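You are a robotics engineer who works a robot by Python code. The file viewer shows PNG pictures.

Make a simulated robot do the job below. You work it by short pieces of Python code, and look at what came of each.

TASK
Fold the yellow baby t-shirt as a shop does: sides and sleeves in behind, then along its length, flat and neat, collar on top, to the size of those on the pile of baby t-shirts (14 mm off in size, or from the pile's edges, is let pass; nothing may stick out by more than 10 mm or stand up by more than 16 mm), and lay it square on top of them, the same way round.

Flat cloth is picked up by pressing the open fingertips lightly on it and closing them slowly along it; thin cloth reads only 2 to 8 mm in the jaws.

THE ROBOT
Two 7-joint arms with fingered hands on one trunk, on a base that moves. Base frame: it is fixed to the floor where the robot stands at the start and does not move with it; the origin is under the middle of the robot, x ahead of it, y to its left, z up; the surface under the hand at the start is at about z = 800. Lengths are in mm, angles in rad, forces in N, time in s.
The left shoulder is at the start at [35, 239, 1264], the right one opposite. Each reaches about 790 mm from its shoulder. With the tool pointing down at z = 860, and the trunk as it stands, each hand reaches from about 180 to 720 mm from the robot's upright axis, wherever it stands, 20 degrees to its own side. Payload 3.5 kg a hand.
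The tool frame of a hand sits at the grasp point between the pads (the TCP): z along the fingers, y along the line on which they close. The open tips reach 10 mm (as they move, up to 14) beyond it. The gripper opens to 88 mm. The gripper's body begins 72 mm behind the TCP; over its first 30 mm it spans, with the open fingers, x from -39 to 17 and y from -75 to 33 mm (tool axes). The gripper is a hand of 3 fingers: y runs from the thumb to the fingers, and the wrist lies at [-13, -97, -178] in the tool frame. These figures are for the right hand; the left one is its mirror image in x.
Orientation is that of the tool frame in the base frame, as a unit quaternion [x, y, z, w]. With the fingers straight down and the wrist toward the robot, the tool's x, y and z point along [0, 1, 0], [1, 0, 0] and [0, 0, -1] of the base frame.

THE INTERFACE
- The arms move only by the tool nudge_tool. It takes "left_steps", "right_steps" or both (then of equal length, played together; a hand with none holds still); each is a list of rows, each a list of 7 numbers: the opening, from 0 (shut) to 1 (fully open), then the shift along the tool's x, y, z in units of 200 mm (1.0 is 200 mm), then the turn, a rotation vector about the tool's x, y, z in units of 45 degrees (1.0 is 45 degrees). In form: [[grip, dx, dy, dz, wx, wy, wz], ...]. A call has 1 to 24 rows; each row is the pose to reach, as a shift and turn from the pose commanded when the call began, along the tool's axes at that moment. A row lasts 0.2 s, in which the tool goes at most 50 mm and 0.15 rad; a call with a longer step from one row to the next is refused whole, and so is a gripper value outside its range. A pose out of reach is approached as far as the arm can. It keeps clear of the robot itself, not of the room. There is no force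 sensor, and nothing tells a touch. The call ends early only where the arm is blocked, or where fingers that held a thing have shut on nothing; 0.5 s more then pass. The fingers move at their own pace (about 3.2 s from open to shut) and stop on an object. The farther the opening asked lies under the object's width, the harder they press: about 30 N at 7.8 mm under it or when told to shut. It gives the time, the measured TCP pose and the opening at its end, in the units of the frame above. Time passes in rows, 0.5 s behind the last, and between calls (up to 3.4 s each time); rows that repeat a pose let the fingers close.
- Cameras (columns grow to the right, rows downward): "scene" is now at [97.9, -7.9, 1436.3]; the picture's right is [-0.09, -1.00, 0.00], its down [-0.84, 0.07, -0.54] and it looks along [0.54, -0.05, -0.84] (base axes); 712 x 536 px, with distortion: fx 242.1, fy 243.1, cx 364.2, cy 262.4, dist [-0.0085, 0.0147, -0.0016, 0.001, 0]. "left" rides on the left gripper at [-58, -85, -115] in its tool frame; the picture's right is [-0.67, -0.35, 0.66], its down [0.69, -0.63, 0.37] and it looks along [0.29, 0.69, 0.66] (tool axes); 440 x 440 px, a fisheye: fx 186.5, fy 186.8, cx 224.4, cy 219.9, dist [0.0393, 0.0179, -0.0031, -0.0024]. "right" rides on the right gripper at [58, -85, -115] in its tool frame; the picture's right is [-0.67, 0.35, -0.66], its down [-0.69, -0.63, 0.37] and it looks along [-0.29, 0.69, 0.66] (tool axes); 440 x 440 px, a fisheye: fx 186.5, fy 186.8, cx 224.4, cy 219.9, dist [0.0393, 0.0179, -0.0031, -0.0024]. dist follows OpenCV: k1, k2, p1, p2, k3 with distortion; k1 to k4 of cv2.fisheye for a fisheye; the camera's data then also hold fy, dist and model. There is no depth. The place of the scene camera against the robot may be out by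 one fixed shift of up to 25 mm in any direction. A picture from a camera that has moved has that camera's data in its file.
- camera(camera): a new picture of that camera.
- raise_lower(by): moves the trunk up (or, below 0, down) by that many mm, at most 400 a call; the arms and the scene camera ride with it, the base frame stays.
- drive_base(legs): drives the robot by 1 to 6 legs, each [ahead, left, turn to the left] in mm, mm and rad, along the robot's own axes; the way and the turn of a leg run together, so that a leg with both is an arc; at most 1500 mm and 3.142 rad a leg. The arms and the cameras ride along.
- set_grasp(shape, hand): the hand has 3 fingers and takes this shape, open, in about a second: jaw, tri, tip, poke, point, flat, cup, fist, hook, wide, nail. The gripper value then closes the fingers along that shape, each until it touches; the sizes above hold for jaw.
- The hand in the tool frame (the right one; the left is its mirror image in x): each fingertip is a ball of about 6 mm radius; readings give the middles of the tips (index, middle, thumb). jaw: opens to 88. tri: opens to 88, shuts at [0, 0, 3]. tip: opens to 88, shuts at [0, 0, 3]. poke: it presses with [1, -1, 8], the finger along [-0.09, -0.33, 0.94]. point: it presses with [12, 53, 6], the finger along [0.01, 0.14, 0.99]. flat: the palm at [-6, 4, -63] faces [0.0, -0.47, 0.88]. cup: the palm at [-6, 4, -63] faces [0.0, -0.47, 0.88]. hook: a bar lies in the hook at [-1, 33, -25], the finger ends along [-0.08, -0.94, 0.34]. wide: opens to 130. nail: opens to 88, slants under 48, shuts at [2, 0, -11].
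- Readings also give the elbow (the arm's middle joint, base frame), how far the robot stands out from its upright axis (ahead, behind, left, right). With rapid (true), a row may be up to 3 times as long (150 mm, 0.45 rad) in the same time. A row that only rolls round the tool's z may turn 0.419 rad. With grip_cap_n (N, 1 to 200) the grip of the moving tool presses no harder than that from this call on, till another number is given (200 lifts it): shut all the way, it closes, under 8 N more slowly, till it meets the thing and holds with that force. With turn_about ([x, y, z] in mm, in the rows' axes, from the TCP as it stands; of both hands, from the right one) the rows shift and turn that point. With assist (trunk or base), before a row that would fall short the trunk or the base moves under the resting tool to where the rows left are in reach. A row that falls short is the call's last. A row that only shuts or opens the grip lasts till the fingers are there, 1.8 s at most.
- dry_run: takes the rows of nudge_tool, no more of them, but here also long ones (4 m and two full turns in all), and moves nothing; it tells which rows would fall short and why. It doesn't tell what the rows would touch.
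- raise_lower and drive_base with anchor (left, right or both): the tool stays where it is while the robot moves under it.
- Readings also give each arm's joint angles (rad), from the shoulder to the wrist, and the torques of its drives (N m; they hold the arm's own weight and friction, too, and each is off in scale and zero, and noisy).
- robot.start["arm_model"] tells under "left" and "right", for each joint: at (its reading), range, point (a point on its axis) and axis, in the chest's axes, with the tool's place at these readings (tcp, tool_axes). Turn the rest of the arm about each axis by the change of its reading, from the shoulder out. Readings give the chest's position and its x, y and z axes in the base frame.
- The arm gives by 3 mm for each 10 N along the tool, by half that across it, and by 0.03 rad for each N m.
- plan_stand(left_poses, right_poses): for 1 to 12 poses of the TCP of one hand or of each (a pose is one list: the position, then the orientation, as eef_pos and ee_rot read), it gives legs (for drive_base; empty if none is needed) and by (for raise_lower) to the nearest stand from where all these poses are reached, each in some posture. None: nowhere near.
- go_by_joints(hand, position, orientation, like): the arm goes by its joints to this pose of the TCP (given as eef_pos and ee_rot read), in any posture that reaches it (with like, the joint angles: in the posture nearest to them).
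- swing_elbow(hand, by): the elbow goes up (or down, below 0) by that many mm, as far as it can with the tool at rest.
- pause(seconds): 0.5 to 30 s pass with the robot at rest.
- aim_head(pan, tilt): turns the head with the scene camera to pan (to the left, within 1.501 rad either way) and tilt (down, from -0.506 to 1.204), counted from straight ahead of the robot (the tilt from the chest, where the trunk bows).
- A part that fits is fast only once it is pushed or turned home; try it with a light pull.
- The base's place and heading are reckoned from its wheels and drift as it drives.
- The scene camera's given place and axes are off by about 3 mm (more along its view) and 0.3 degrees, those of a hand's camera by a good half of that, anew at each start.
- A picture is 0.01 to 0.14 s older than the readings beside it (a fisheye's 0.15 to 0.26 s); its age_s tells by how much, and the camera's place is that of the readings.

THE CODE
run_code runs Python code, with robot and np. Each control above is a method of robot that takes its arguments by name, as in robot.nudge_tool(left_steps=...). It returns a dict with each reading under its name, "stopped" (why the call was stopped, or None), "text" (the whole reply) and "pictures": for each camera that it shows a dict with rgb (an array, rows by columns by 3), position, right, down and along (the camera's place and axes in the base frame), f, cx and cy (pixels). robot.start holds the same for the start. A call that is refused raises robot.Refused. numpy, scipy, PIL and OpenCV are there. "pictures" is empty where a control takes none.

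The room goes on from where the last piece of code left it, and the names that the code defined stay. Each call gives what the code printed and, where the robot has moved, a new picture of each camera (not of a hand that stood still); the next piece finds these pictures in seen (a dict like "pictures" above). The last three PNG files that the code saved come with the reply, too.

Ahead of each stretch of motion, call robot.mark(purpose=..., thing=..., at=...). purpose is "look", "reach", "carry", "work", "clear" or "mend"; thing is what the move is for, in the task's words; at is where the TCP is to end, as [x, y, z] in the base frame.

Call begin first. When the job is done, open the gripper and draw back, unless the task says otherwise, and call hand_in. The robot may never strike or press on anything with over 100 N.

Request:
begin()

```text
The code runs in /workdir/runs/start0.
time_s: 0.0
left_eef_pos: [506.0, 219.7, 1108.4]
left_ee_rot: [0.706, 0.708, -0.001, 0.001]
left_opening: 87.8
left_shape: jaw
left_fingertips: [[-5.1, 49.7, 1.9], [8.5, 49.4, 2.7], [0.3, -49.8, 0.6]]
left_joint angles: [0.723, 0.403, -0.056, 1.974, 1.372, -2.536, 1.401]
left_joint torques: [11.14, 4.28, 3.77, 3.91, 0.0, 0.12, -0.02]
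left_elbow: [248.0, 328.0, 1068.0]
right_eef_pos: [420.5, -259.9, 1059.5]
right_ee_rot: [0.706, 0.708, -0.001, -0.001]
right_opening: 87.5
right_shape: jaw
right_fingertips: [[4.5, 49.2, 1.6], [-8.8, 49.9, 2.7], [-0.3, -49.5, 1.0]]
right_joint angles: [0.396, 0.557, -0.023, 2.293, 1.438, -2.443, 1.415]
right_joint torques: [8.45, 4.76, 1.9, 2.45, -0.19, 0.04, 0.0]
right_elbow: [160.0, -388.0, 1032.0]
trunk travel left (down, up): [-336.0, 119.0]
robot x, y, heading: [-1.1, 1.9, 0.003]
stands out: [570.0, 230.0, 390.0, 460.0]
chest position: [-15.4, -0.3, 1260.6]
chest axes: [[0.9991, 0.0, -0.0413], [0.0, 1.0, 0.0002], [0.0413, -0.0002, 0.9991]]
head pan, tilt: [-0.087, 0.962]
at 0 s; pictures: scene, right, left
```

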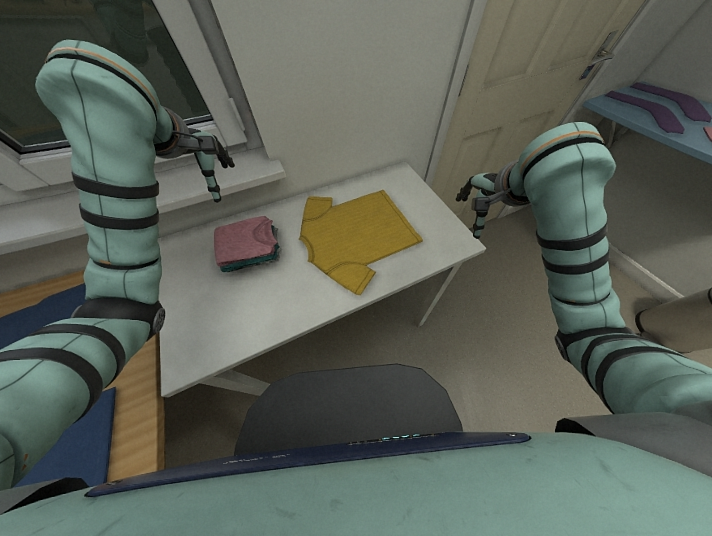

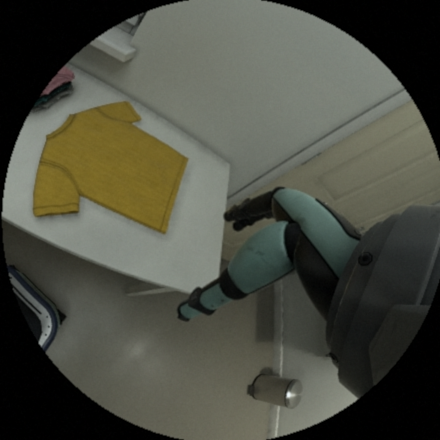

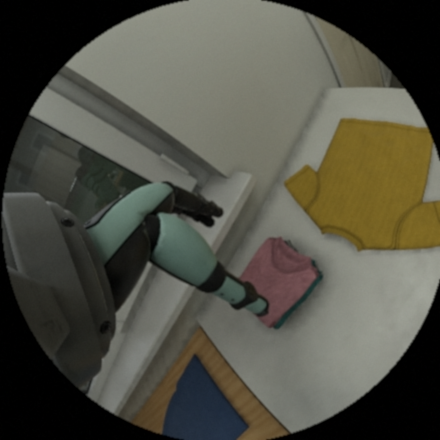

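```python
import numpy as np, cv2, json
from PIL import Image
s=robot.start
print(s.keys())
for k,v in s.items():
    if k not in('pictures','text'): print(k, v)
for c,p in s['pictures'].items():
    print(c,{k:(v if k!='rgb' else v.shape) for k,v in p.items()})
im=s['pictures']['scene']['rgb']
Image.fromarray(im[140:340,190:500]).resize((1550,1000),Image.LANCZOS).save('a.png')
Image.fromarray(s['pictures']['left']['rgb']).resize((1320,1320),Image.LANCZOS).save('b.png')
Image.fromarray(s['pictures']['right']['rgb']).resize((1320,1320),Image.LANCZOS).save('c.png')
```

```text
dict_keys(['stopped', 'text', 'time_s', 'left_eef_pos', 'left_ee_rot', 'left_opening', 'left_shape', 'left_fingertips', 'left_joint angles', 'left_joint torques', 'left_elbow', 'right_eef_pos', 'right_ee_rot', 'right_opening', 'right_shape', 'right_fingertips', 'right_joint angles', 'right_joint torques', 'right_elbow', 'trunk travel left (down, up)', 'robot x, y, heading', 'stands out', 'chest position', 'chest axes', 'head pan, tilt', 'pictures', 'arm_model'])
stopped None
time_s 0.0
left_eef_pos [506.0, 219.7, 1108.4]
left_ee_rot [0.706, 0.708, -0.001, 0.001]
left_opening 87.8
left_shape jaw
left_fingertips [[-5.1, 49.7, 1.9], [8.5, 49.4, 2.7], [0.3, -49.8, 0.6]]
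left_joint angles [0.723, 0.403, -0.056, 1.974, 1.372, -2.536, 1.401]
left_joint torques [11.14, 4.28, 3.77, 3.91, 0.0, 0.12, -0.02]
left_elbow [248.0, 328.0, 1068.0]
right_eef_pos [420.5, -259.9, 1059.5]
right_ee_rot [0.706, 0.708, -0.001, -0.001]
right_opening 87.5
right_shape jaw
right_fingertips [[4.5, 49.2, 1.6], [-8.8, 49.9, 2.7], [-0.3, -49.5, 1.0]]
right_joint angles [0.396, 0.557, -0.023, 2.293, 1.438, -2.443, 1.415]
right_joint torques [8.45, 4.76, 1.9, 2.45, -0.19, 0.04, 0.0]
right_elbow [160.0, -388.0, 1032.0]
trunk travel left (down, up) [-336.0, 119.0]
robot x, y, heading [-1.1, 1.9, 0.003]
stands out [570.0, 230.0, 390.0, 460.0]
chest position [-15.4, -0.3, 1260.6]
chest axes [[0.9991, 0.0, -0.0413], [0.0, 1.0, 0.0002], [0.0413, -0.0002, 0.9991]]
head pan, tilt [-0.087, 0.962]
arm_model {'left': {'at': [0.72344, 0.40335, -0.05568, 1.97397, 1.37218, -2.53544, 1.4022], 'range': [[-1.15192, 2.96706], [-0.40143, 2.56563], [-2.56563, 2.56563], [0.03491, 2.51327], [-2.86234, 2.86234], [-2.86234, 2.86234], [-3.00197, 3.00197]], 'point': [[37.2, 173.3, 1.1], [50.4, 239.2, 5.9], [110.0, 268.0, -55.6], [270.8, 328.0, -181.3], [336.3, 301.5, -116.5], [420.3, 233.1, 44.9], [455.2, 233.1, 2.5]], 'axis': [[0.0006, -0.9554, -0.2953], [0.7482, -0.1955, 0.6341], [-0.6599, -0.3187, 0.6804], [0.0273, -0.9152, -0.4022], [-0.4317, 0.3521, -0.8305], [-0.9766, -0.1469, -0.1568], [-0.6361, 0.0003, 0.7716]], 'slides': [False, False, False, False, False, False, False], 'tcp': [524.8, 220.3, -128.5], 'tool_axes': [[-0.0014, 1.0, -0.0016], [0.9991, 0.0015, 0.0437], [0.0437, -0.0015, -0.999]]}, 'right': {'at': [0.39671, 0.55589, -0.02251, 2.29249, 1.43815, -2.44276, 1.41599], 'range': [[-1.15192, 2.96706], [-0.40143, 2.56563], [-2.56563, 2.56563], [0.03491, 2.51327], [-2.86234, 2.86234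], [-2.86234, 2.86234], [-3.00197, 3.00197]], 'point': [[37.2, -172.7, 1.2], [44.9, -239.7, 2.7], [78.8, -285.3, -67.5], [184.7, -388.1, -220.8], [251.1, -356.8, -159.2], [337.7, -272.4, -6.9], [372.5, -272.3, -49.5]], 'axis': [[-0.0007, -0.9553, 0.2957], [-0.9215, -0.1143, -0.3711], [0.3755, -0.5057, -0.7767], [-0.0782, -0.8523, 0.5171], [0.4451, 0.4343, 0.7831], [0.9793, -0.1306, 0.1545], [0.633, 0.0014, -0.7741]], 'slides': [False, False, False, False, False, False, False], 'tcp': [441.5, -259.5, -180.8], 'tool_axes': [[-0.0028, 1.0, -0.0005], [0.9992, 0.0029, 0.0397], [0.0397, -0.0004, -0.9992]]}}
scene {'position': array([  97.9,   -7.9, 1436.3]), 'right': array([-0.0877, -0.9961,  0.0034]), 'down': array([-0.8395,  0.0721, -0.5385]), 'along': array([ 0.5362, -0.0501, -0.8426]), 'f': 242.1, 'cx': 364.2, 'cy': 262.4, 'fy': 243.1, 'dist': array([-0.0085,  0.0147, -0.0016,  0.001 ,  0.    ]), 'model': 'radial', 'age_s': 0.025, 'rgb': (536, 712, 3)}
right {'position': array([ 336.4, -202.6, 1174.2]), 'right': array([ 0.352 , -0.6699,  0.6537]), 'down': array([-0.6307, -0.6858, -0.3633]), 'along': array([ 0.6917, -0.2843, -0.6639]), 'f': 186.5, 'cx': 224.4, 'cy': 219.9, 'fy': 186.8, 'dist': array([ 0.0393,  0.0179, -0.0031, -0.0024]), 'model': 'fisheye', 'age_s': 0.224, 'rgb': (440, 440, 3)}
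left {'position': array([ 420.8,  161.7, 1223.9]), 'right': array([-0.3492, -0.6701, -0.655 ]), 'down': array([-0.6292,  0.6856, -0.3661]), 'along': array([ 0.6944,  0.2844, -0.6611]), 'f': 186.5, 'cx': 224.4, 'cy': 219.9, 'fy': 186.8, 'dist': array([ 0.0393,  0.0179, -0.0031, -0.0024]), 'model': 'fisheye', 'age_s': 0.223, 'rgb': (440, 440, 3)}
at 0 s; pictures: a.png, b.png, c.png
```

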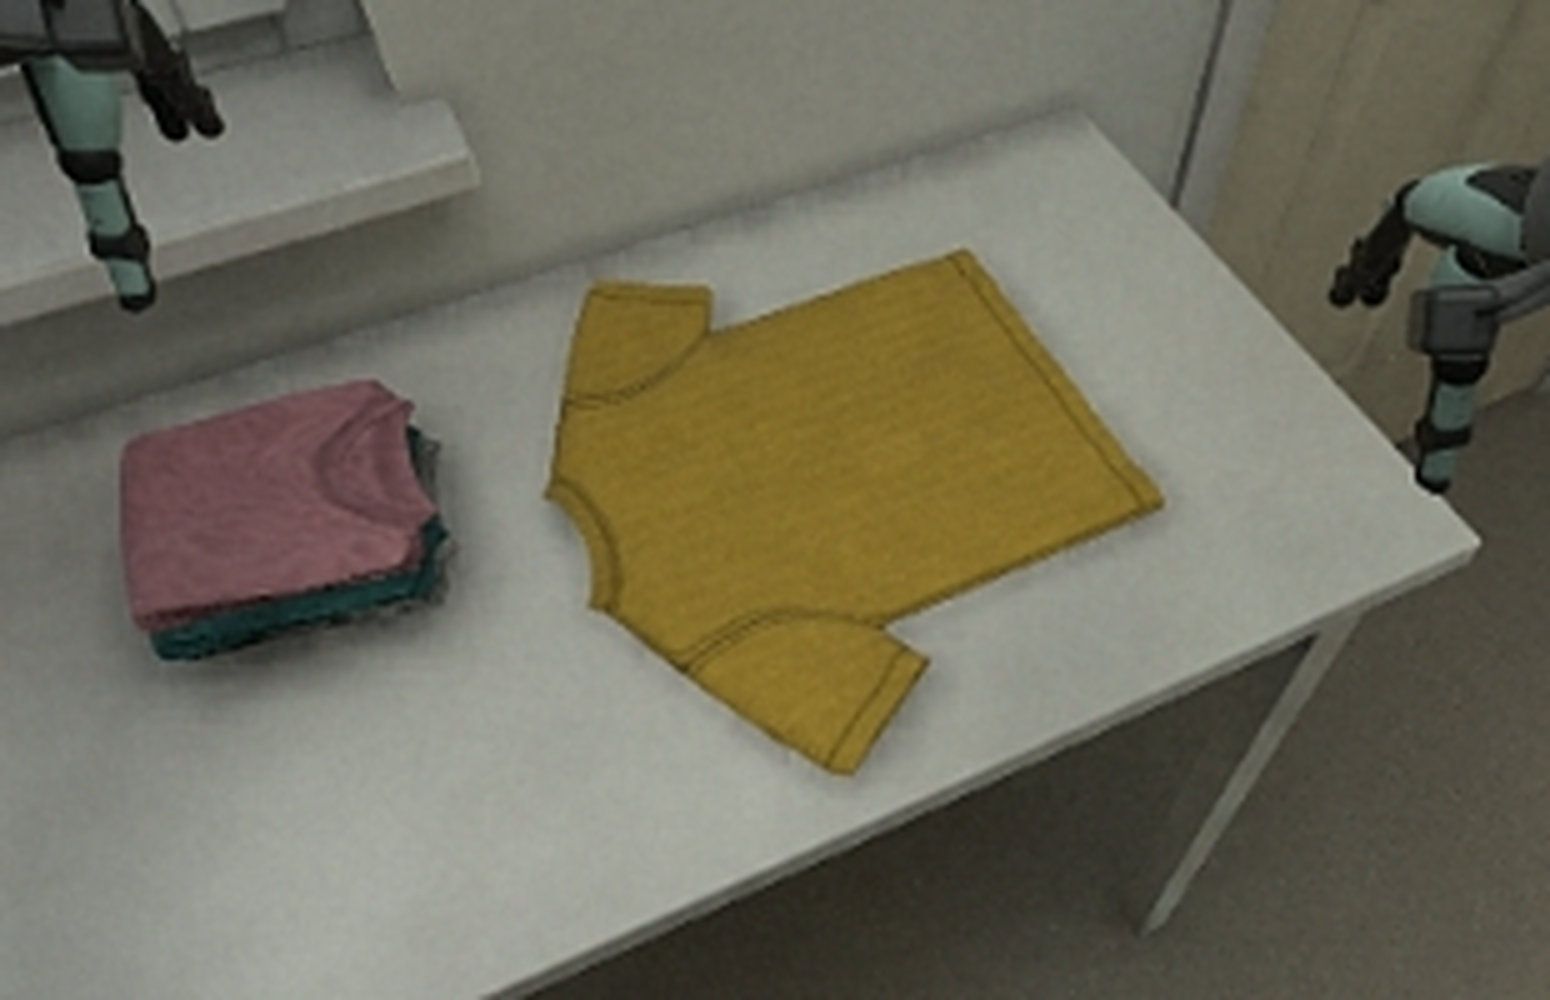

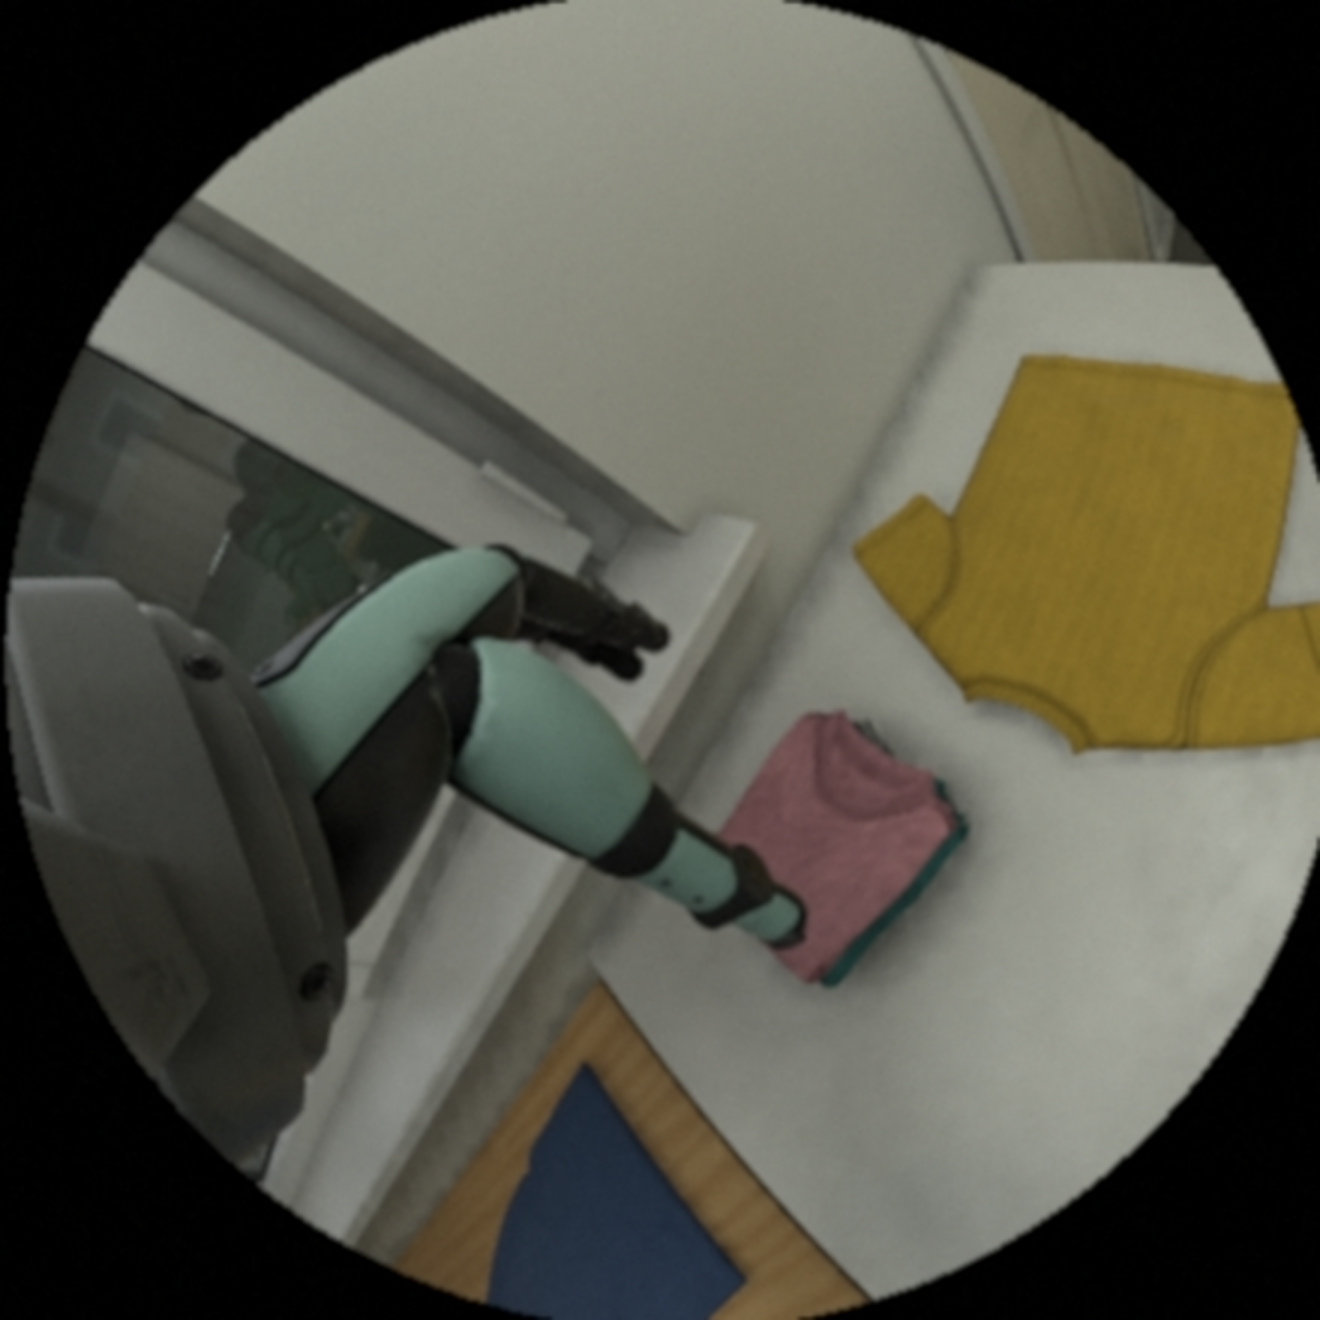

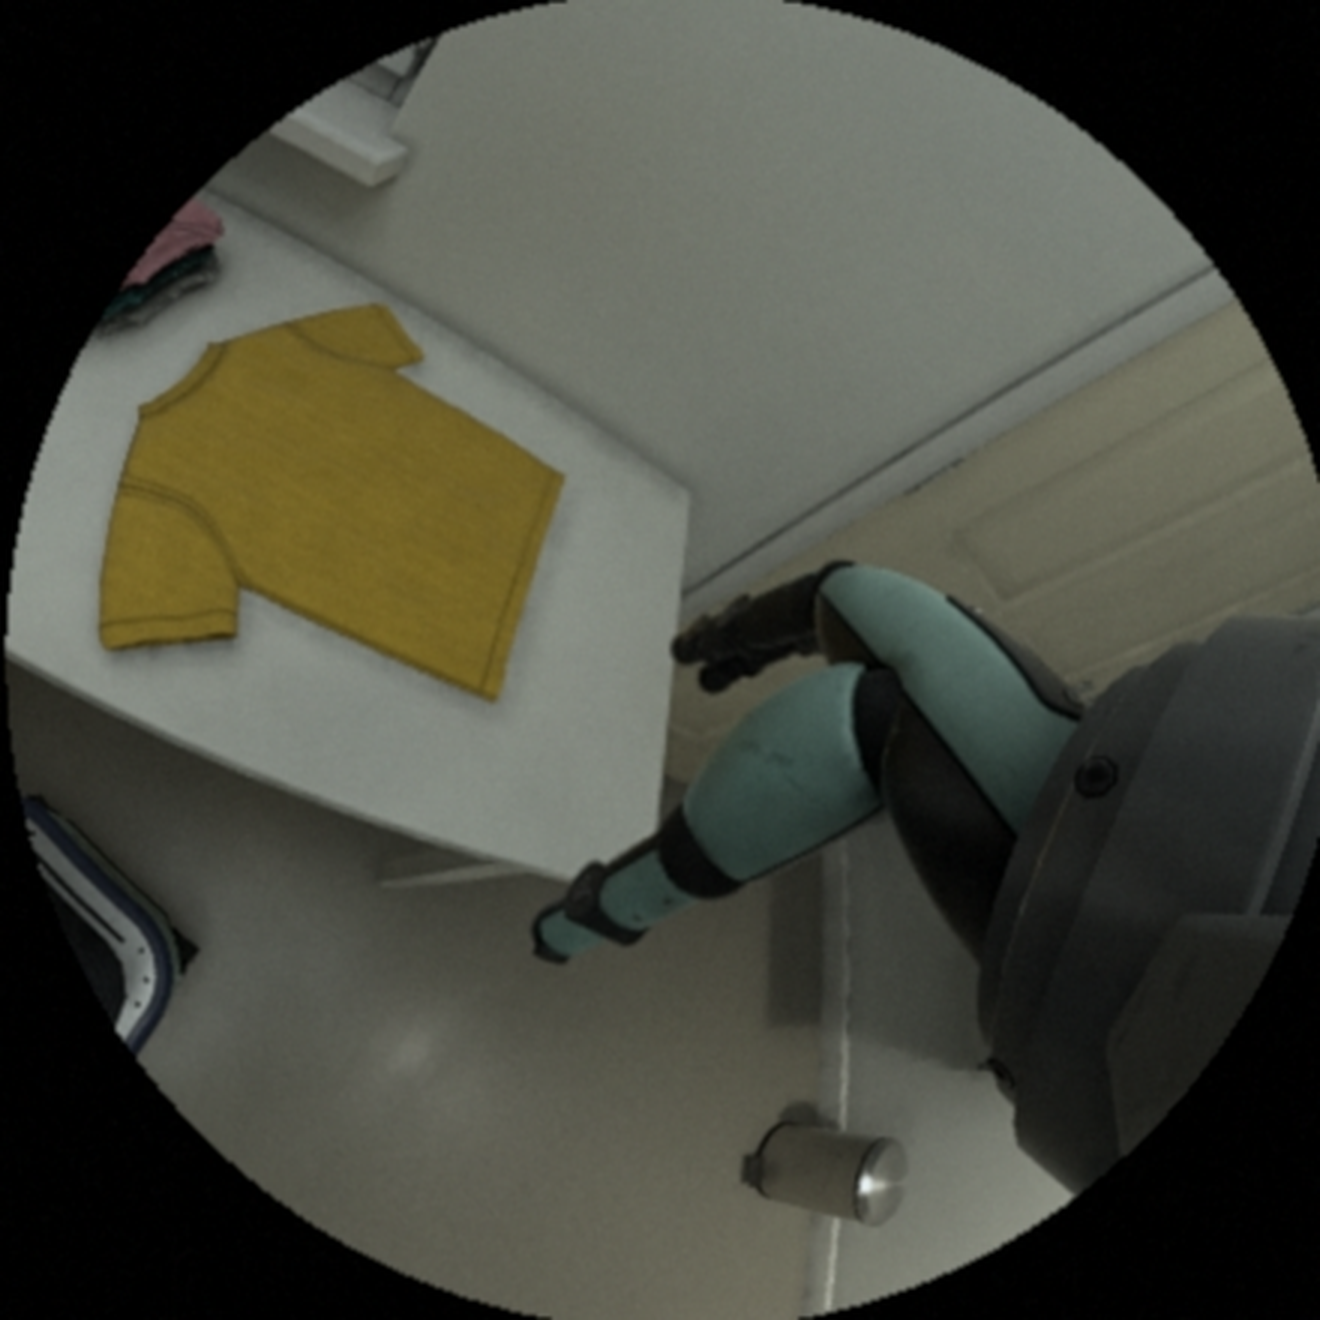

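```python
from scipy.spatial.transform import Rotation as Rot
from scipy.optimize import least_squares
def camR(p): 
    R=np.array([p['right'],p['down'],p['along']],float)
    U,_,Vt=np.linalg.svd(R); return U@Vt
def K(p): return np.array([[p['f'],0,p['cx']],[0,p['fy'],p['cy']],[0,0,1.]])
def ray(p,uv):
    uv=np.array(uv,float).reshape(-1,1,2)
    if p['model']=='fisheye':
        x=(uv[:,0,0]-p['cx'])/p['f']; y=(uv[:,0,1]-p['cy'])/p['fy']
        rd=np.hypot(x,y); th=rd.copy(); k=p['dist']
        for _ in range(20):
            t2=th*th
            f=th*(1+k[0]*t2+k[1]*t2**2+k[2]*t2**3+k[3]*t2**4)-rd
            df=1+3*k[0]*t2+5*k[1]*t2**2+7*k[2]*t2**3+9*k[3]*t2**4
            th-=f/df
        d=np.stack([np.sin(th)*x/np.maximum(rd,1e-9),np.sin(th)*y/np.maximum(rd,1e-9),np.cos(th)],1)
    else:
        n=cv2.undistortPoints(uv,K(p),np.array(p['dist']))[:,0]
        d=np.c_[n,np.ones(len(n))]; d/=np.linalg.norm(d,axis=1)[:,None]
    return d@camR(p)
def proj(p,X):
    X=np.array(X,float).reshape(-1,3); c=(X-p['position'])@camR(p).T
    if p['model']=='fisheye':
        r=np.hypot(c[:,0],c[:,1]); th=np.arctan2(r,c[:,2]); k=p['dist']; t2=th*th
        rd=th*(1+k[0]*t2+k[1]*t2**2+k[2]*t2**3+k[3]*t2**4)
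        rd=np.where(th>1.5,5,rd)
        return np.stack([p['cx']+p['f']*rd*c[:,0]/np.maximum(r,1e-9),p['cy']+p['fy']*rd*c[:,1]/np.maximum(r,1e-9)],1)
    x=c[:,0]/c[:,2]; y=c[:,1]/c[:,2]; k1,k2,p1,p2,k3=p['dist']; r2=x*x+y*y
    f=1+k1*r2+k2*r2**2+k3*r2**3
    xd=x*f+2*p1*x*y+p2*(r2+2*x*x); yd=y*f+p1*(r2+2*y*y)+2*p2*x*y
    return np.stack([p['cx']+p['f']*xd,p['cy']+p['fy']*yd],1)
def onz(p,uv,z):
    d=ray(p,uv); t=(z-p['position'][2])/d[:,2]; return p['position']+d*t[:,None]
def tri(obs):
    A=np.zeros((3,3)); b=np.zeros(3)
    for p,uv in obs:
        d=ray(p,uv)[0]; M=np.eye(3)-np.outer(d,d); A+=M; b+=M@p['position']
    X=np.linalg.solve(A,b)
    return X,[np.round(proj(p,X)[0]-uv,1) for p,uv in obs]
P0=s['pictures']
def S(u,v): return np.array([190+(u+.5)/5-.5,140+(v+.5)/5-.5])
def H(u,v): return np.array([(u+.5)/3-.5,(v+.5)/3-.5])
pts={'hem_far':(S(967,250),H(1024,355),H(565,476)),
'hem_near':(S(1165,503),None,H(497,701)),
'slv_far_top':(S(592,283),H(852,549),H(384,303)),
'slv_far_bot':(S(712,288),H(921,493),H(424,358)),
'pit_far':(S(711,335),H(953,516),H(396,371)),
'col_far':(S(545,495),H(968,701),H(211,344)),
'col_near':(S(592,609),H(1078,754),H(138,407)),
'pit_near':(S(884,626),H(1268,606),H(241,585)),
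'slv_near_bot':(S(931,660),None,H(236,638)),
'slv_near_top':(S(848,776),None,H(104,650)),
'tab_fr':(S(1080,108),H(980,263),H(690,492)),
}
np.set_printoptions(precision=1,suppress=True,linewidth=160)
for k,(a,l,r) in pts.items():
    o=[]
    if l is not None:
        X,e=tri([(P0['left'],l),(P0['right'],r)]); print(k,'LR',X,e, 'scene err',proj(P0['scene'],X)[0]-a)
    print('    z800', onz(P0['scene'],a,803)[0], None if l is None else onz(P0['left'],l,803)[0], onz(P0['right'],r,803)[0])
```

```text
hem_far LR [ 799.6 -154.8  807.1] [array([0.7, 1.1]), array([ 1.1, -0.6])] scene err [3.1 3.3]
    z800 [ 823.6 -146.3  803. ] [ 808.5 -161.   803. ] [ 798.7 -153.7  803. ]
    z800 [ 570.6 -245.   803. ] None [ 553.8 -250.3  803. ]
slv_far_top LR [788.7 120.5 804.1] [array([0.5, 0.8]), array([ 0.7, -0.4])] scene err [4.8 3.8]
    z800 [811.5 139.1 803. ] [793.1 119.5 803. ] [786.  120.5 803. ]
slv_far_bot LR [773.7  35.4 804.7] [array([0.8, 1.2]), array([ 1.2, -0.7])] scene err [3.9 4.1]
    z800 [798.5  49.4 803. ] [780.3  33.1 803. ] [769.6  35.6 803. ]
pit_far LR [731.8  34.5 801.9] [array([0.4, 0.8]), array([ 0.7, -0.4])] scene err [4.7 3.5]
    z800 [749.7  50.9 803. ] [733.9  33.8 803. ] [727.4  33.5 803. ]
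col_far LR [596.9 144.1 798.4] [array([0.4, 0.7]), array([ 0.6, -0.3])] scene err [5.8 4.1]
    z800 [612.1 162.7 803. ] [596.9 143.8 803. ] [591.6 139.6 803. ]
col_near LR [507.4 111.3 800.6] [array([0.3, 0.6]), array([ 0.6, -0.2])] scene err [5.6 3.3]
    z800 [519.5 128.4 803. ] [508.3 111.2 803. ] [504.9 109.3 803. ]
pit_near LR [478.2 -62.8 803.6] [array([0.3, 0.5]), array([ 0.5, -0.3])] scene err [4.1 3.3]
    z800 [491.6 -51.5 803. ] [479.5 -63.6 803. ] [477.1 -62.3 803. ]
    z800 [465.  -77.7 803. ] None [449.5 -88.9 803. ]
    z800 [392.9 -21.7 803. ] None [380.9 -37.7 803. ]
tab_fr LR [ 950.  -265.8  813.7] [array([0.5, 0.8]), array([ 0.8, -0.4])] scene err [2.5 3.6]
    z800 [ 989.5 -264.1  803. ] [ 969.2 -280.7  803. ] [ 961.6 -266.5  803. ]
at 0 s; pictures: none, as the robot has not moved
```

```python
keys=list(pts)
def res(x):
    sc=dict(P0['scene']); sc['position']=P0['scene']['position']+x[:3]
    out=[]
    for i,k in enumerate(keys):
        X=np.r_[x[4+2*i:6+2*i],x[3]-(3 if k=='tab_fr' else 0)]
        a,l,r=pts[k]
        out+=list(proj(sc,X)[0]-a)
        if l is not None: out+=list(proj(P0['left'],X)[0]-l)
        out+=list(proj(P0['right'],X)[0]-r)
    return np.array(out)
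x0=np.r_[0,0,0,803,np.concatenate([onz(P0['right'],pts[k][2],803)[0,:2] for k in keys])]
f=least_squares(res,x0); print(f.x[:4],np.sqrt(np.mean(f.fun**2)))
for i,k in enumerate(keys): print(k,f.x[4+2*i:6+2*i])
SOFF=f.x[:3].copy()
def fix(p):
    if p['model']!='fisheye':
        p=dict(p); p['position']=p['position']+SOFF
    return p
from PIL import ImageDraw
def ortho(p,z,xr=(250,950),yr=(-350,500),sc=1.5,grid=50,O=np.zeros(2),ang=0):
    # picture up = +x, left=+y of a frame at O turned by ang
    p=fix(p)
    xs=np.arange(xr[1],xr[0],-1/sc); ys=np.arange(yr[1],yr[0],-1/sc)
    Xg,Yg=np.meshgrid(xs,ys,indexing='ij'); c,s_=np.cos(ang),np.sin(ang)
    W=np.stack([O[0]+c*Xg-s_*Yg,O[1]+s_*Xg+c*Yg,np.full_like(Xg,z)],-1)
    uv=proj(p,W.reshape(-1,3)).reshape(len(xs),len(ys),2).astype(np.float32)
    im=cv2.remap(p['rgb'],uv[...,0],uv[...,1],cv2.INTER_CUBIC)
    I=Image.fromarray(im)
    if grid:
        d=ImageDraw.Draw(I,'RGBA')
        for x in range(int(np.ceil(xr[0]/grid))*grid,int(xr[1])+1,grid):
            v=(xr[1]-x)*sc; d.line([(0,v),(I.width,v)],fill=(0,0,255,60)); d.text((2,v+1),str(x),fill=(255,0,0,255))
        for y in range(int(np.ceil(yr[0]/grid))*grid,int(yr[1])+1,grid):
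            u=(yr[1]-y)*sc; d.line([(u,0),(u,I.height)],fill=(0,0,255,60)); d.text((u+2,2),str(y),fill=(255,0,0,255))
    return I
ortho(P0['scene'],801,xr=(100,1050),yr=(-500,650),sc=1.2).save('a.png')
ortho(P0['left'],801,xr=(100,1050),yr=(-500,650),sc=1.2).save('b.png')
```

```text
[ -2.8 -13.9 -17.4 803.2] 0.6303355511427882
hem_far [ 802.6 -156. ]
hem_near [ 554. -251.]
slv_far_top [789.5 120.8]
slv_far_bot [775.4  35. ]
pit_far [730.6  34.6]
col_far [594.9 143.1]
col_near [506.5 110.7]
pit_near [478.2 -63.2]
slv_near_bot [450.1 -89.1]
slv_near_top [381.2 -36.9]
tab_fr [ 966.5 -272.4]
at 0 s; pictures: a.png, b.png
```

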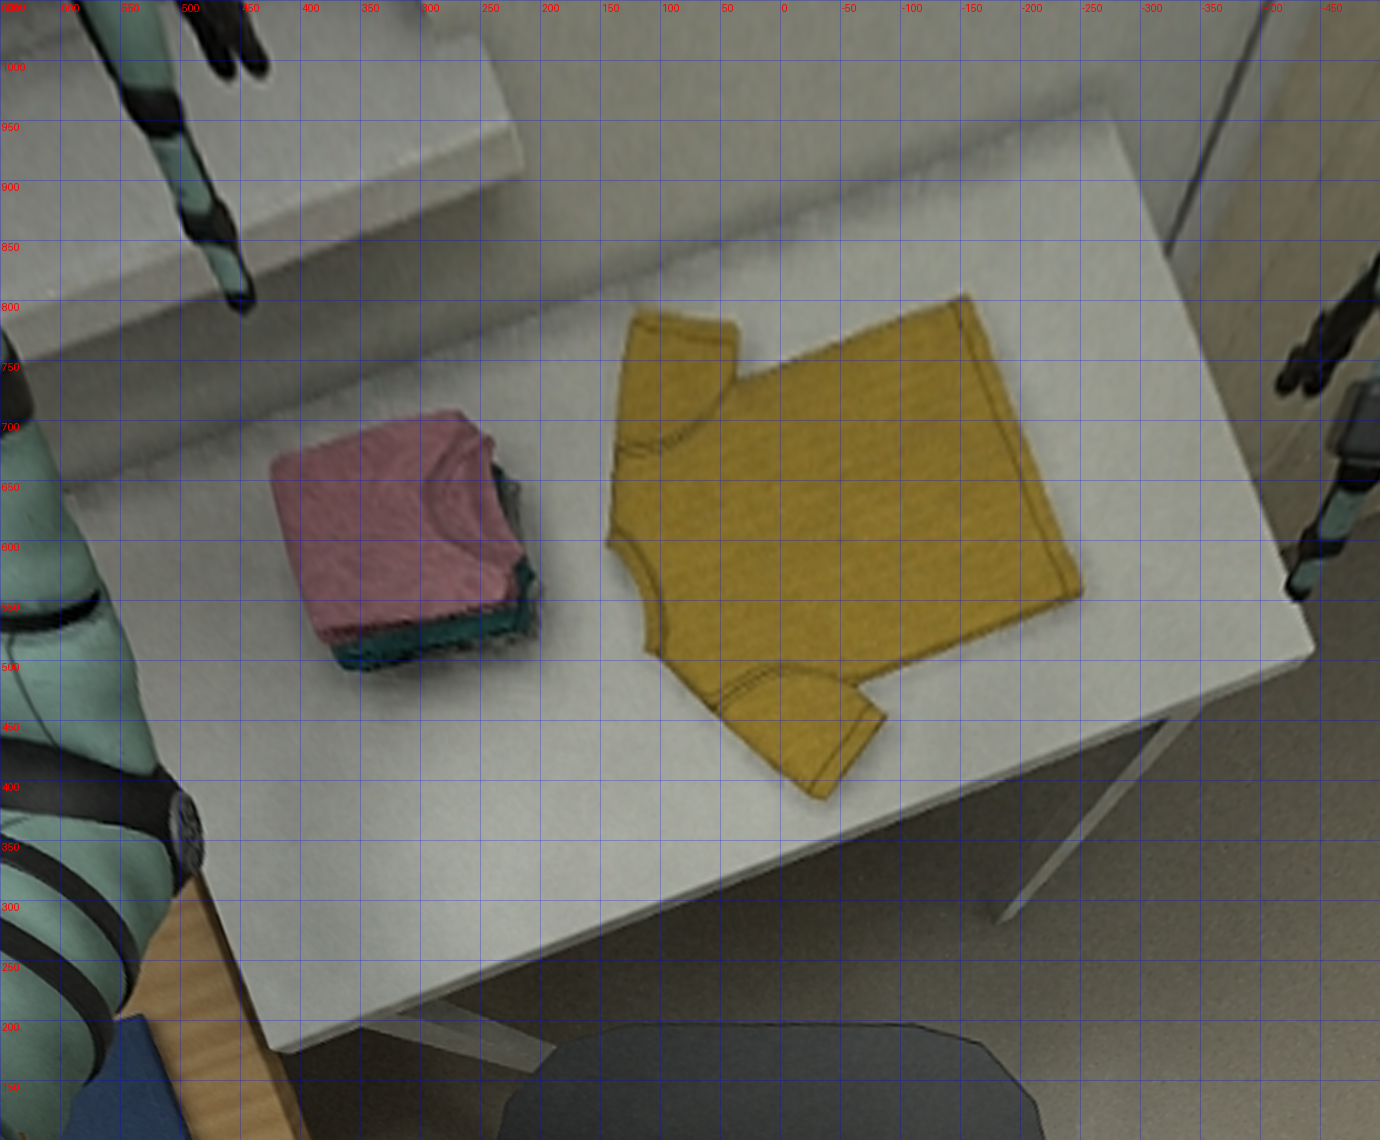

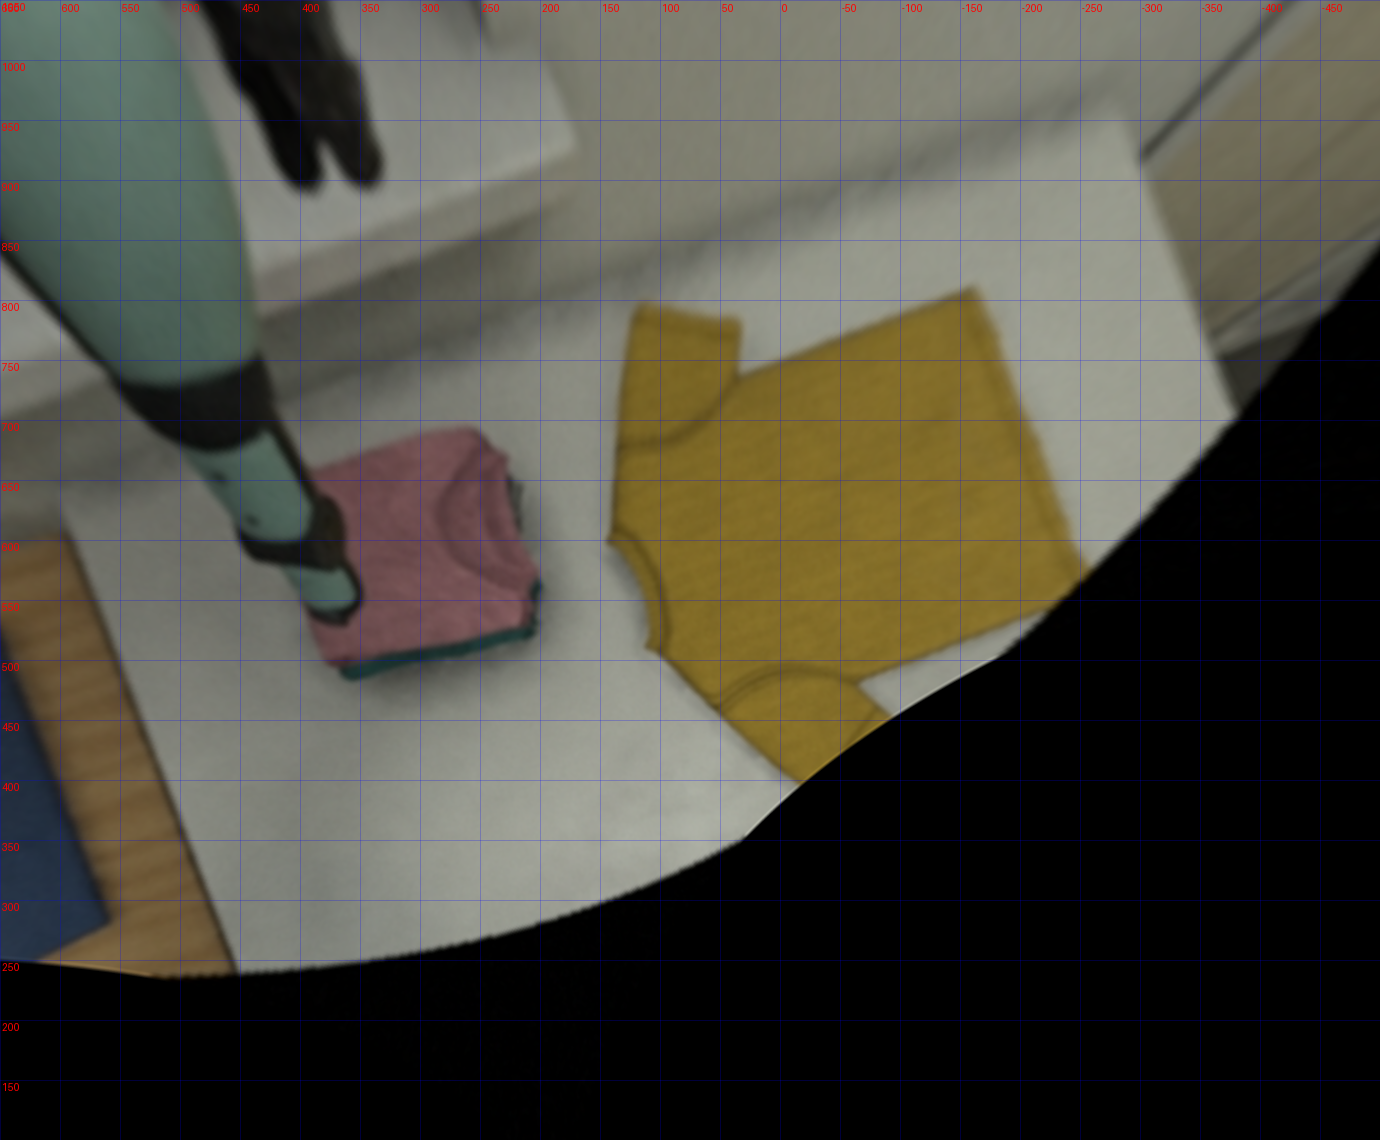

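```python
sc0=fix(P0['scene'])
pp={'col_far':(S(413,402),H(843,712),H(218,212)),
'col_near':(S(437,512),H(931,773),None),
'sh_far':(S(376,381),H(806,715),H(197,202)),
'sh_near':(S(408,562),H(955,825),None),
'bot_near':(S(135,622),H(808,981),None),
'sill_top':(S(470,152),H(754,524),H(374,160)),
'sill_bot':(S(480,187),H(767,537),H(372,186)),
'sill_back':(S(443,99),H(712,514),H(405,147)),
}
ANG=np.radians(20.9); U=np.array([np.cos(ANG),np.sin(ANG)]); V=np.array([-np.sin(ANG),np.cos(ANG)])
O=(np.array([802.6,-156])+np.array([554,-251]))/2
def toS(X): X=np.array(X,float); return np.r_[(X[:2]-O)@U,(X[:2]-O)@V,X[2:]]
def toW(p): p=np.array(p,float); return np.r_[O+p[0]*U+p[1]*V,p[2:]]
for i,k in enumerate(keys): print(k,toS(f.x[4+2*i:6+2*i]))
for k,(a,l,r) in pp.items():
    o=[(sc0,a),(P0['left'],l)]+([(P0['right'],r)] if r is not None else [])
    X,e=tri(o); print(k,X,toS(X),e)
print('robot',toS([0,0]))
ortho(P0['scene'],802,xr=(-280,300),yr=(-180,800),sc=1.6,O=O,ang=ANG).save('a.png')
a=ortho(P0['scene'],842,xr=(-100,200),yr=(380,680),sc=2.6,O=O,ang=ANG,grid=20)
b=ortho(P0['left'],842,xr=(-100,200),yr=(380,680),sc=2.6,O=O,ang=ANG,grid=20)
Image.fromarray(np.hstack([a,b])).save('b.png')
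```

```text
hem_far [133.1   0. ]
hem_near [-133.1    0. ]
slv_far_top [219.6 263.3]
slv_far_bot [175.8 188.1]
pit_far [133.8 203.8]
col_far [ 45.8 353.6]
col_near [-48.4 354.8]
pit_near [-136.9  202.5]
slv_near_bot [-172.4  188.3]
slv_near_top [-218.2  261.7]
tab_fr [ 244.7 -167.2]
col_far [623.9 213.5 875.1] [ 98.  409.  875.1] [array([-1.6, -2.3]), array([ 1.2, -0.5]), array([-1.4,  2. ])]
col_near [560.5 198.7 836.9] [ 33.5 417.8 836.9] [array([ 0.2, -0.1]), array([-0.1,  0.3])]
sh_far [628.2 234.9 882. ] [109.6 427.4 882. ] [array([-2. , -0.3]), array([3.9, 2.8]), array([ 3.7, -1.3])]
sh_near [517.1 206.8 847.9] [ -4.2 440.8 847.9] [array([ 0.4, -0.2]), array([-0.2,  0.6])]
bot_near [489.4 354.9 845.9] [ 22.7 589.  845.9] [array([ 0.4, -0. ]), array([-0.4,  0.3])]
sill_top [743.9 167.4 949.4] [193.6 323.1 949.4] [array([-0.8,  0.2]), array([1.6, 1.3]), array([ 1.9, -0.9])]
sill_bot [756.2 169.3 918.7] [205.8 320.4 918.7] [array([-0.3, -0.9]), array([1.5, 1.9]), array([ 1.1, -0.5])]
sill_back [793.3 186.2 951.6] [246.4 323.  951.6] [array([-0.2,  0.5]), array([0.5, 0.5]), array([ 1. , -0.5])]
robot [-561.1  432.1]
at 0 s; pictures: a.png, b.png
```

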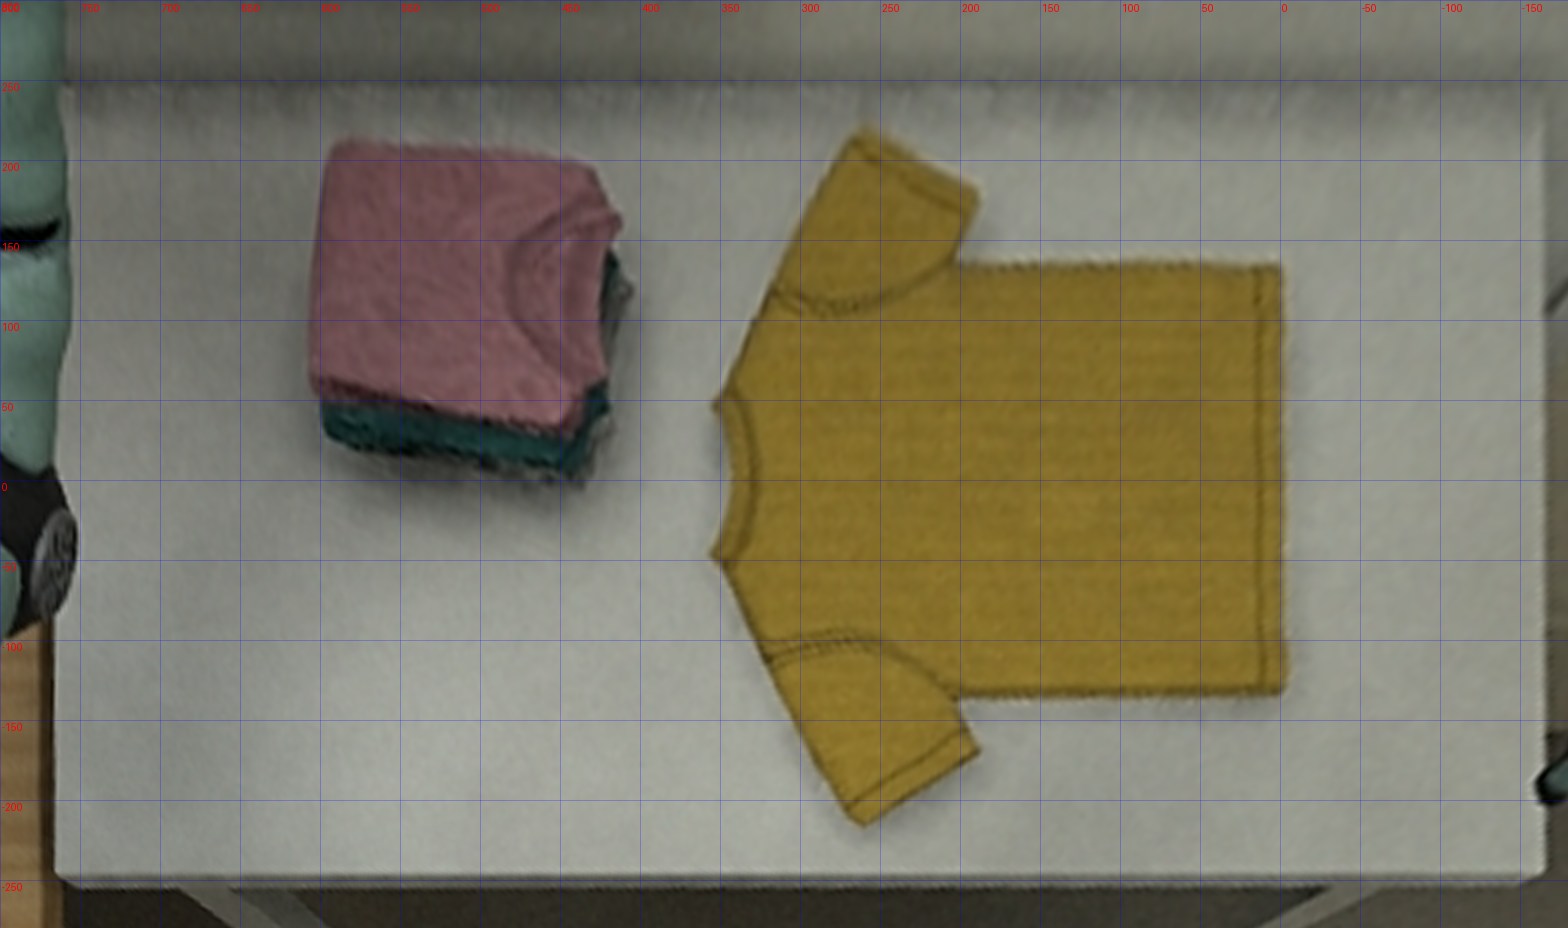

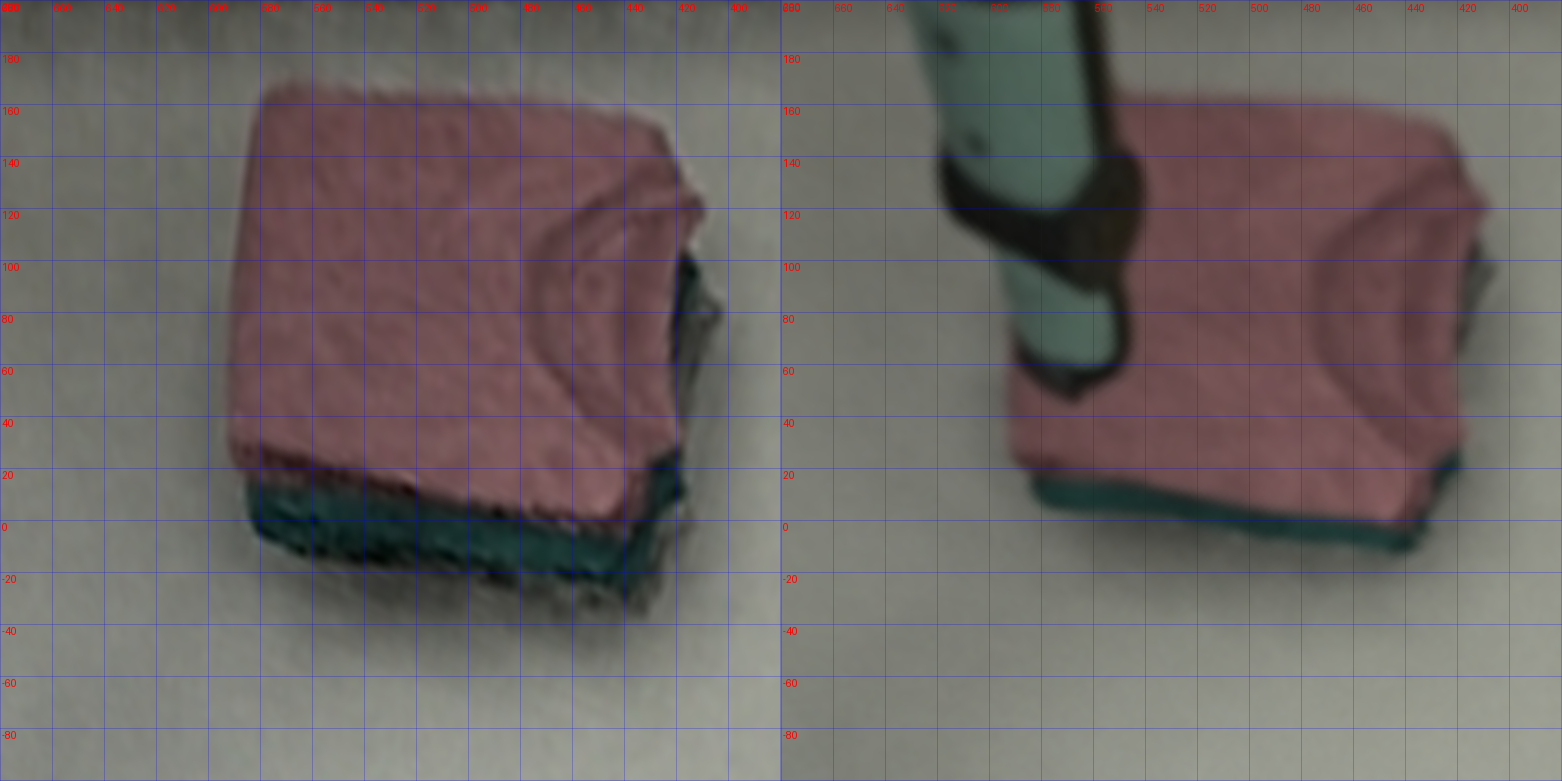

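```python
print('leg foot R',toS(onz(sc0,S(1155,930),0)[0]), 'leg foot (right cam)',toS(onz(P0['right'],H(385,883),0)[0]))
for z in (0,150,300):
    print('base corner z',z,onz(P0['right'],[H(195,960),H(170,940),H(40,805),H(135,1045)],z))
print('bin',toS(onz(P0['right'],H(760,1165),0)[0]))
AM=s['arm_model']
def fk(hand,q):
    m=AM[hand]; R=np.eye(3); t=np.zeros(3); P=[]
    for i in range(7):
        a=np.array(m['axis'][i]); a=a/np.linalg.norm(a); p=np.array(m['point'][i])
        P.append(R@p+t)
        Ri=Rot.from_rotvec(a*(q[i]-m['at'][i])).as_matrix()
        t=R@(p-Ri@p)+t; R=R@Ri
    return R@np.array(m['tcp'])+t, R@np.array(m['tool_axes']).T, np.array(P)
def toolR(yaw=0,pitch=0,roll=0):
    # yaw: about vertical from the shirt's u axis; pitch>0: fingers point toward tool +y side (away from the wrist)
    R0=np.array([[0,1,0],[1,0,0],[0,0,-1.]]).T
    return Rot.from_euler('z',ANG+np.radians(yaw)).as_matrix()@R0@Rot.from_euler('x',-np.radians(pitch)).as_matrix()@Rot.from_euler('y',np.radians(roll)).as_matrix()
def pose(p,**k): return list(toW(p))+list(Rot.from_matrix(toolR(**k)).as_quat())
print(toolR(pitch=30))
r=robot.plan_stand(left_poses=[pose([190,245,810]),pose([-190,245,810]),pose([-45,245,825],pitch=25),pose([45,245,825],pitch=-25)],
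                 right_poses=[pose([115,20,810]),pose([-115,20,810]),pose([35,20,825],pitch=25),pose([-35,20,825],pitch=-25)])
print(r['text'])
```

```text
leg foot R [-214.9 -131.1    0. ] leg foot (right cam) [-208.7 -126.     0. ]
base corner z 0 [[ 189.  -194.8    0. ]
 [ 188.2 -139.5    0. ]
 [ 197.2  189.8    0. ]
 [  -3.3 -194.4    0. ]]
base corner z 150 [[ 207.8 -195.8  150. ]
 [ 207.1 -147.5  150. ]
 [ 215.   139.7  150. ]
 [  40.1 -195.4  150. ]]
base corner z 300 [[ 226.7 -196.8  300. ]
 [ 226.  -155.6  300. ]
 [ 232.8   89.6  300. ]
 [  83.5 -196.5  300. ]]
bin [ -841.8 -1289.9     0. ]
[[-0.4  0.8  0.5]
 [ 0.9  0.3  0.2]
 [ 0.   0.5 -0.9]]
legs: [[150.0, -75.0, 0.0]]
by: -100.0
at 0 s; pictures: scene
```

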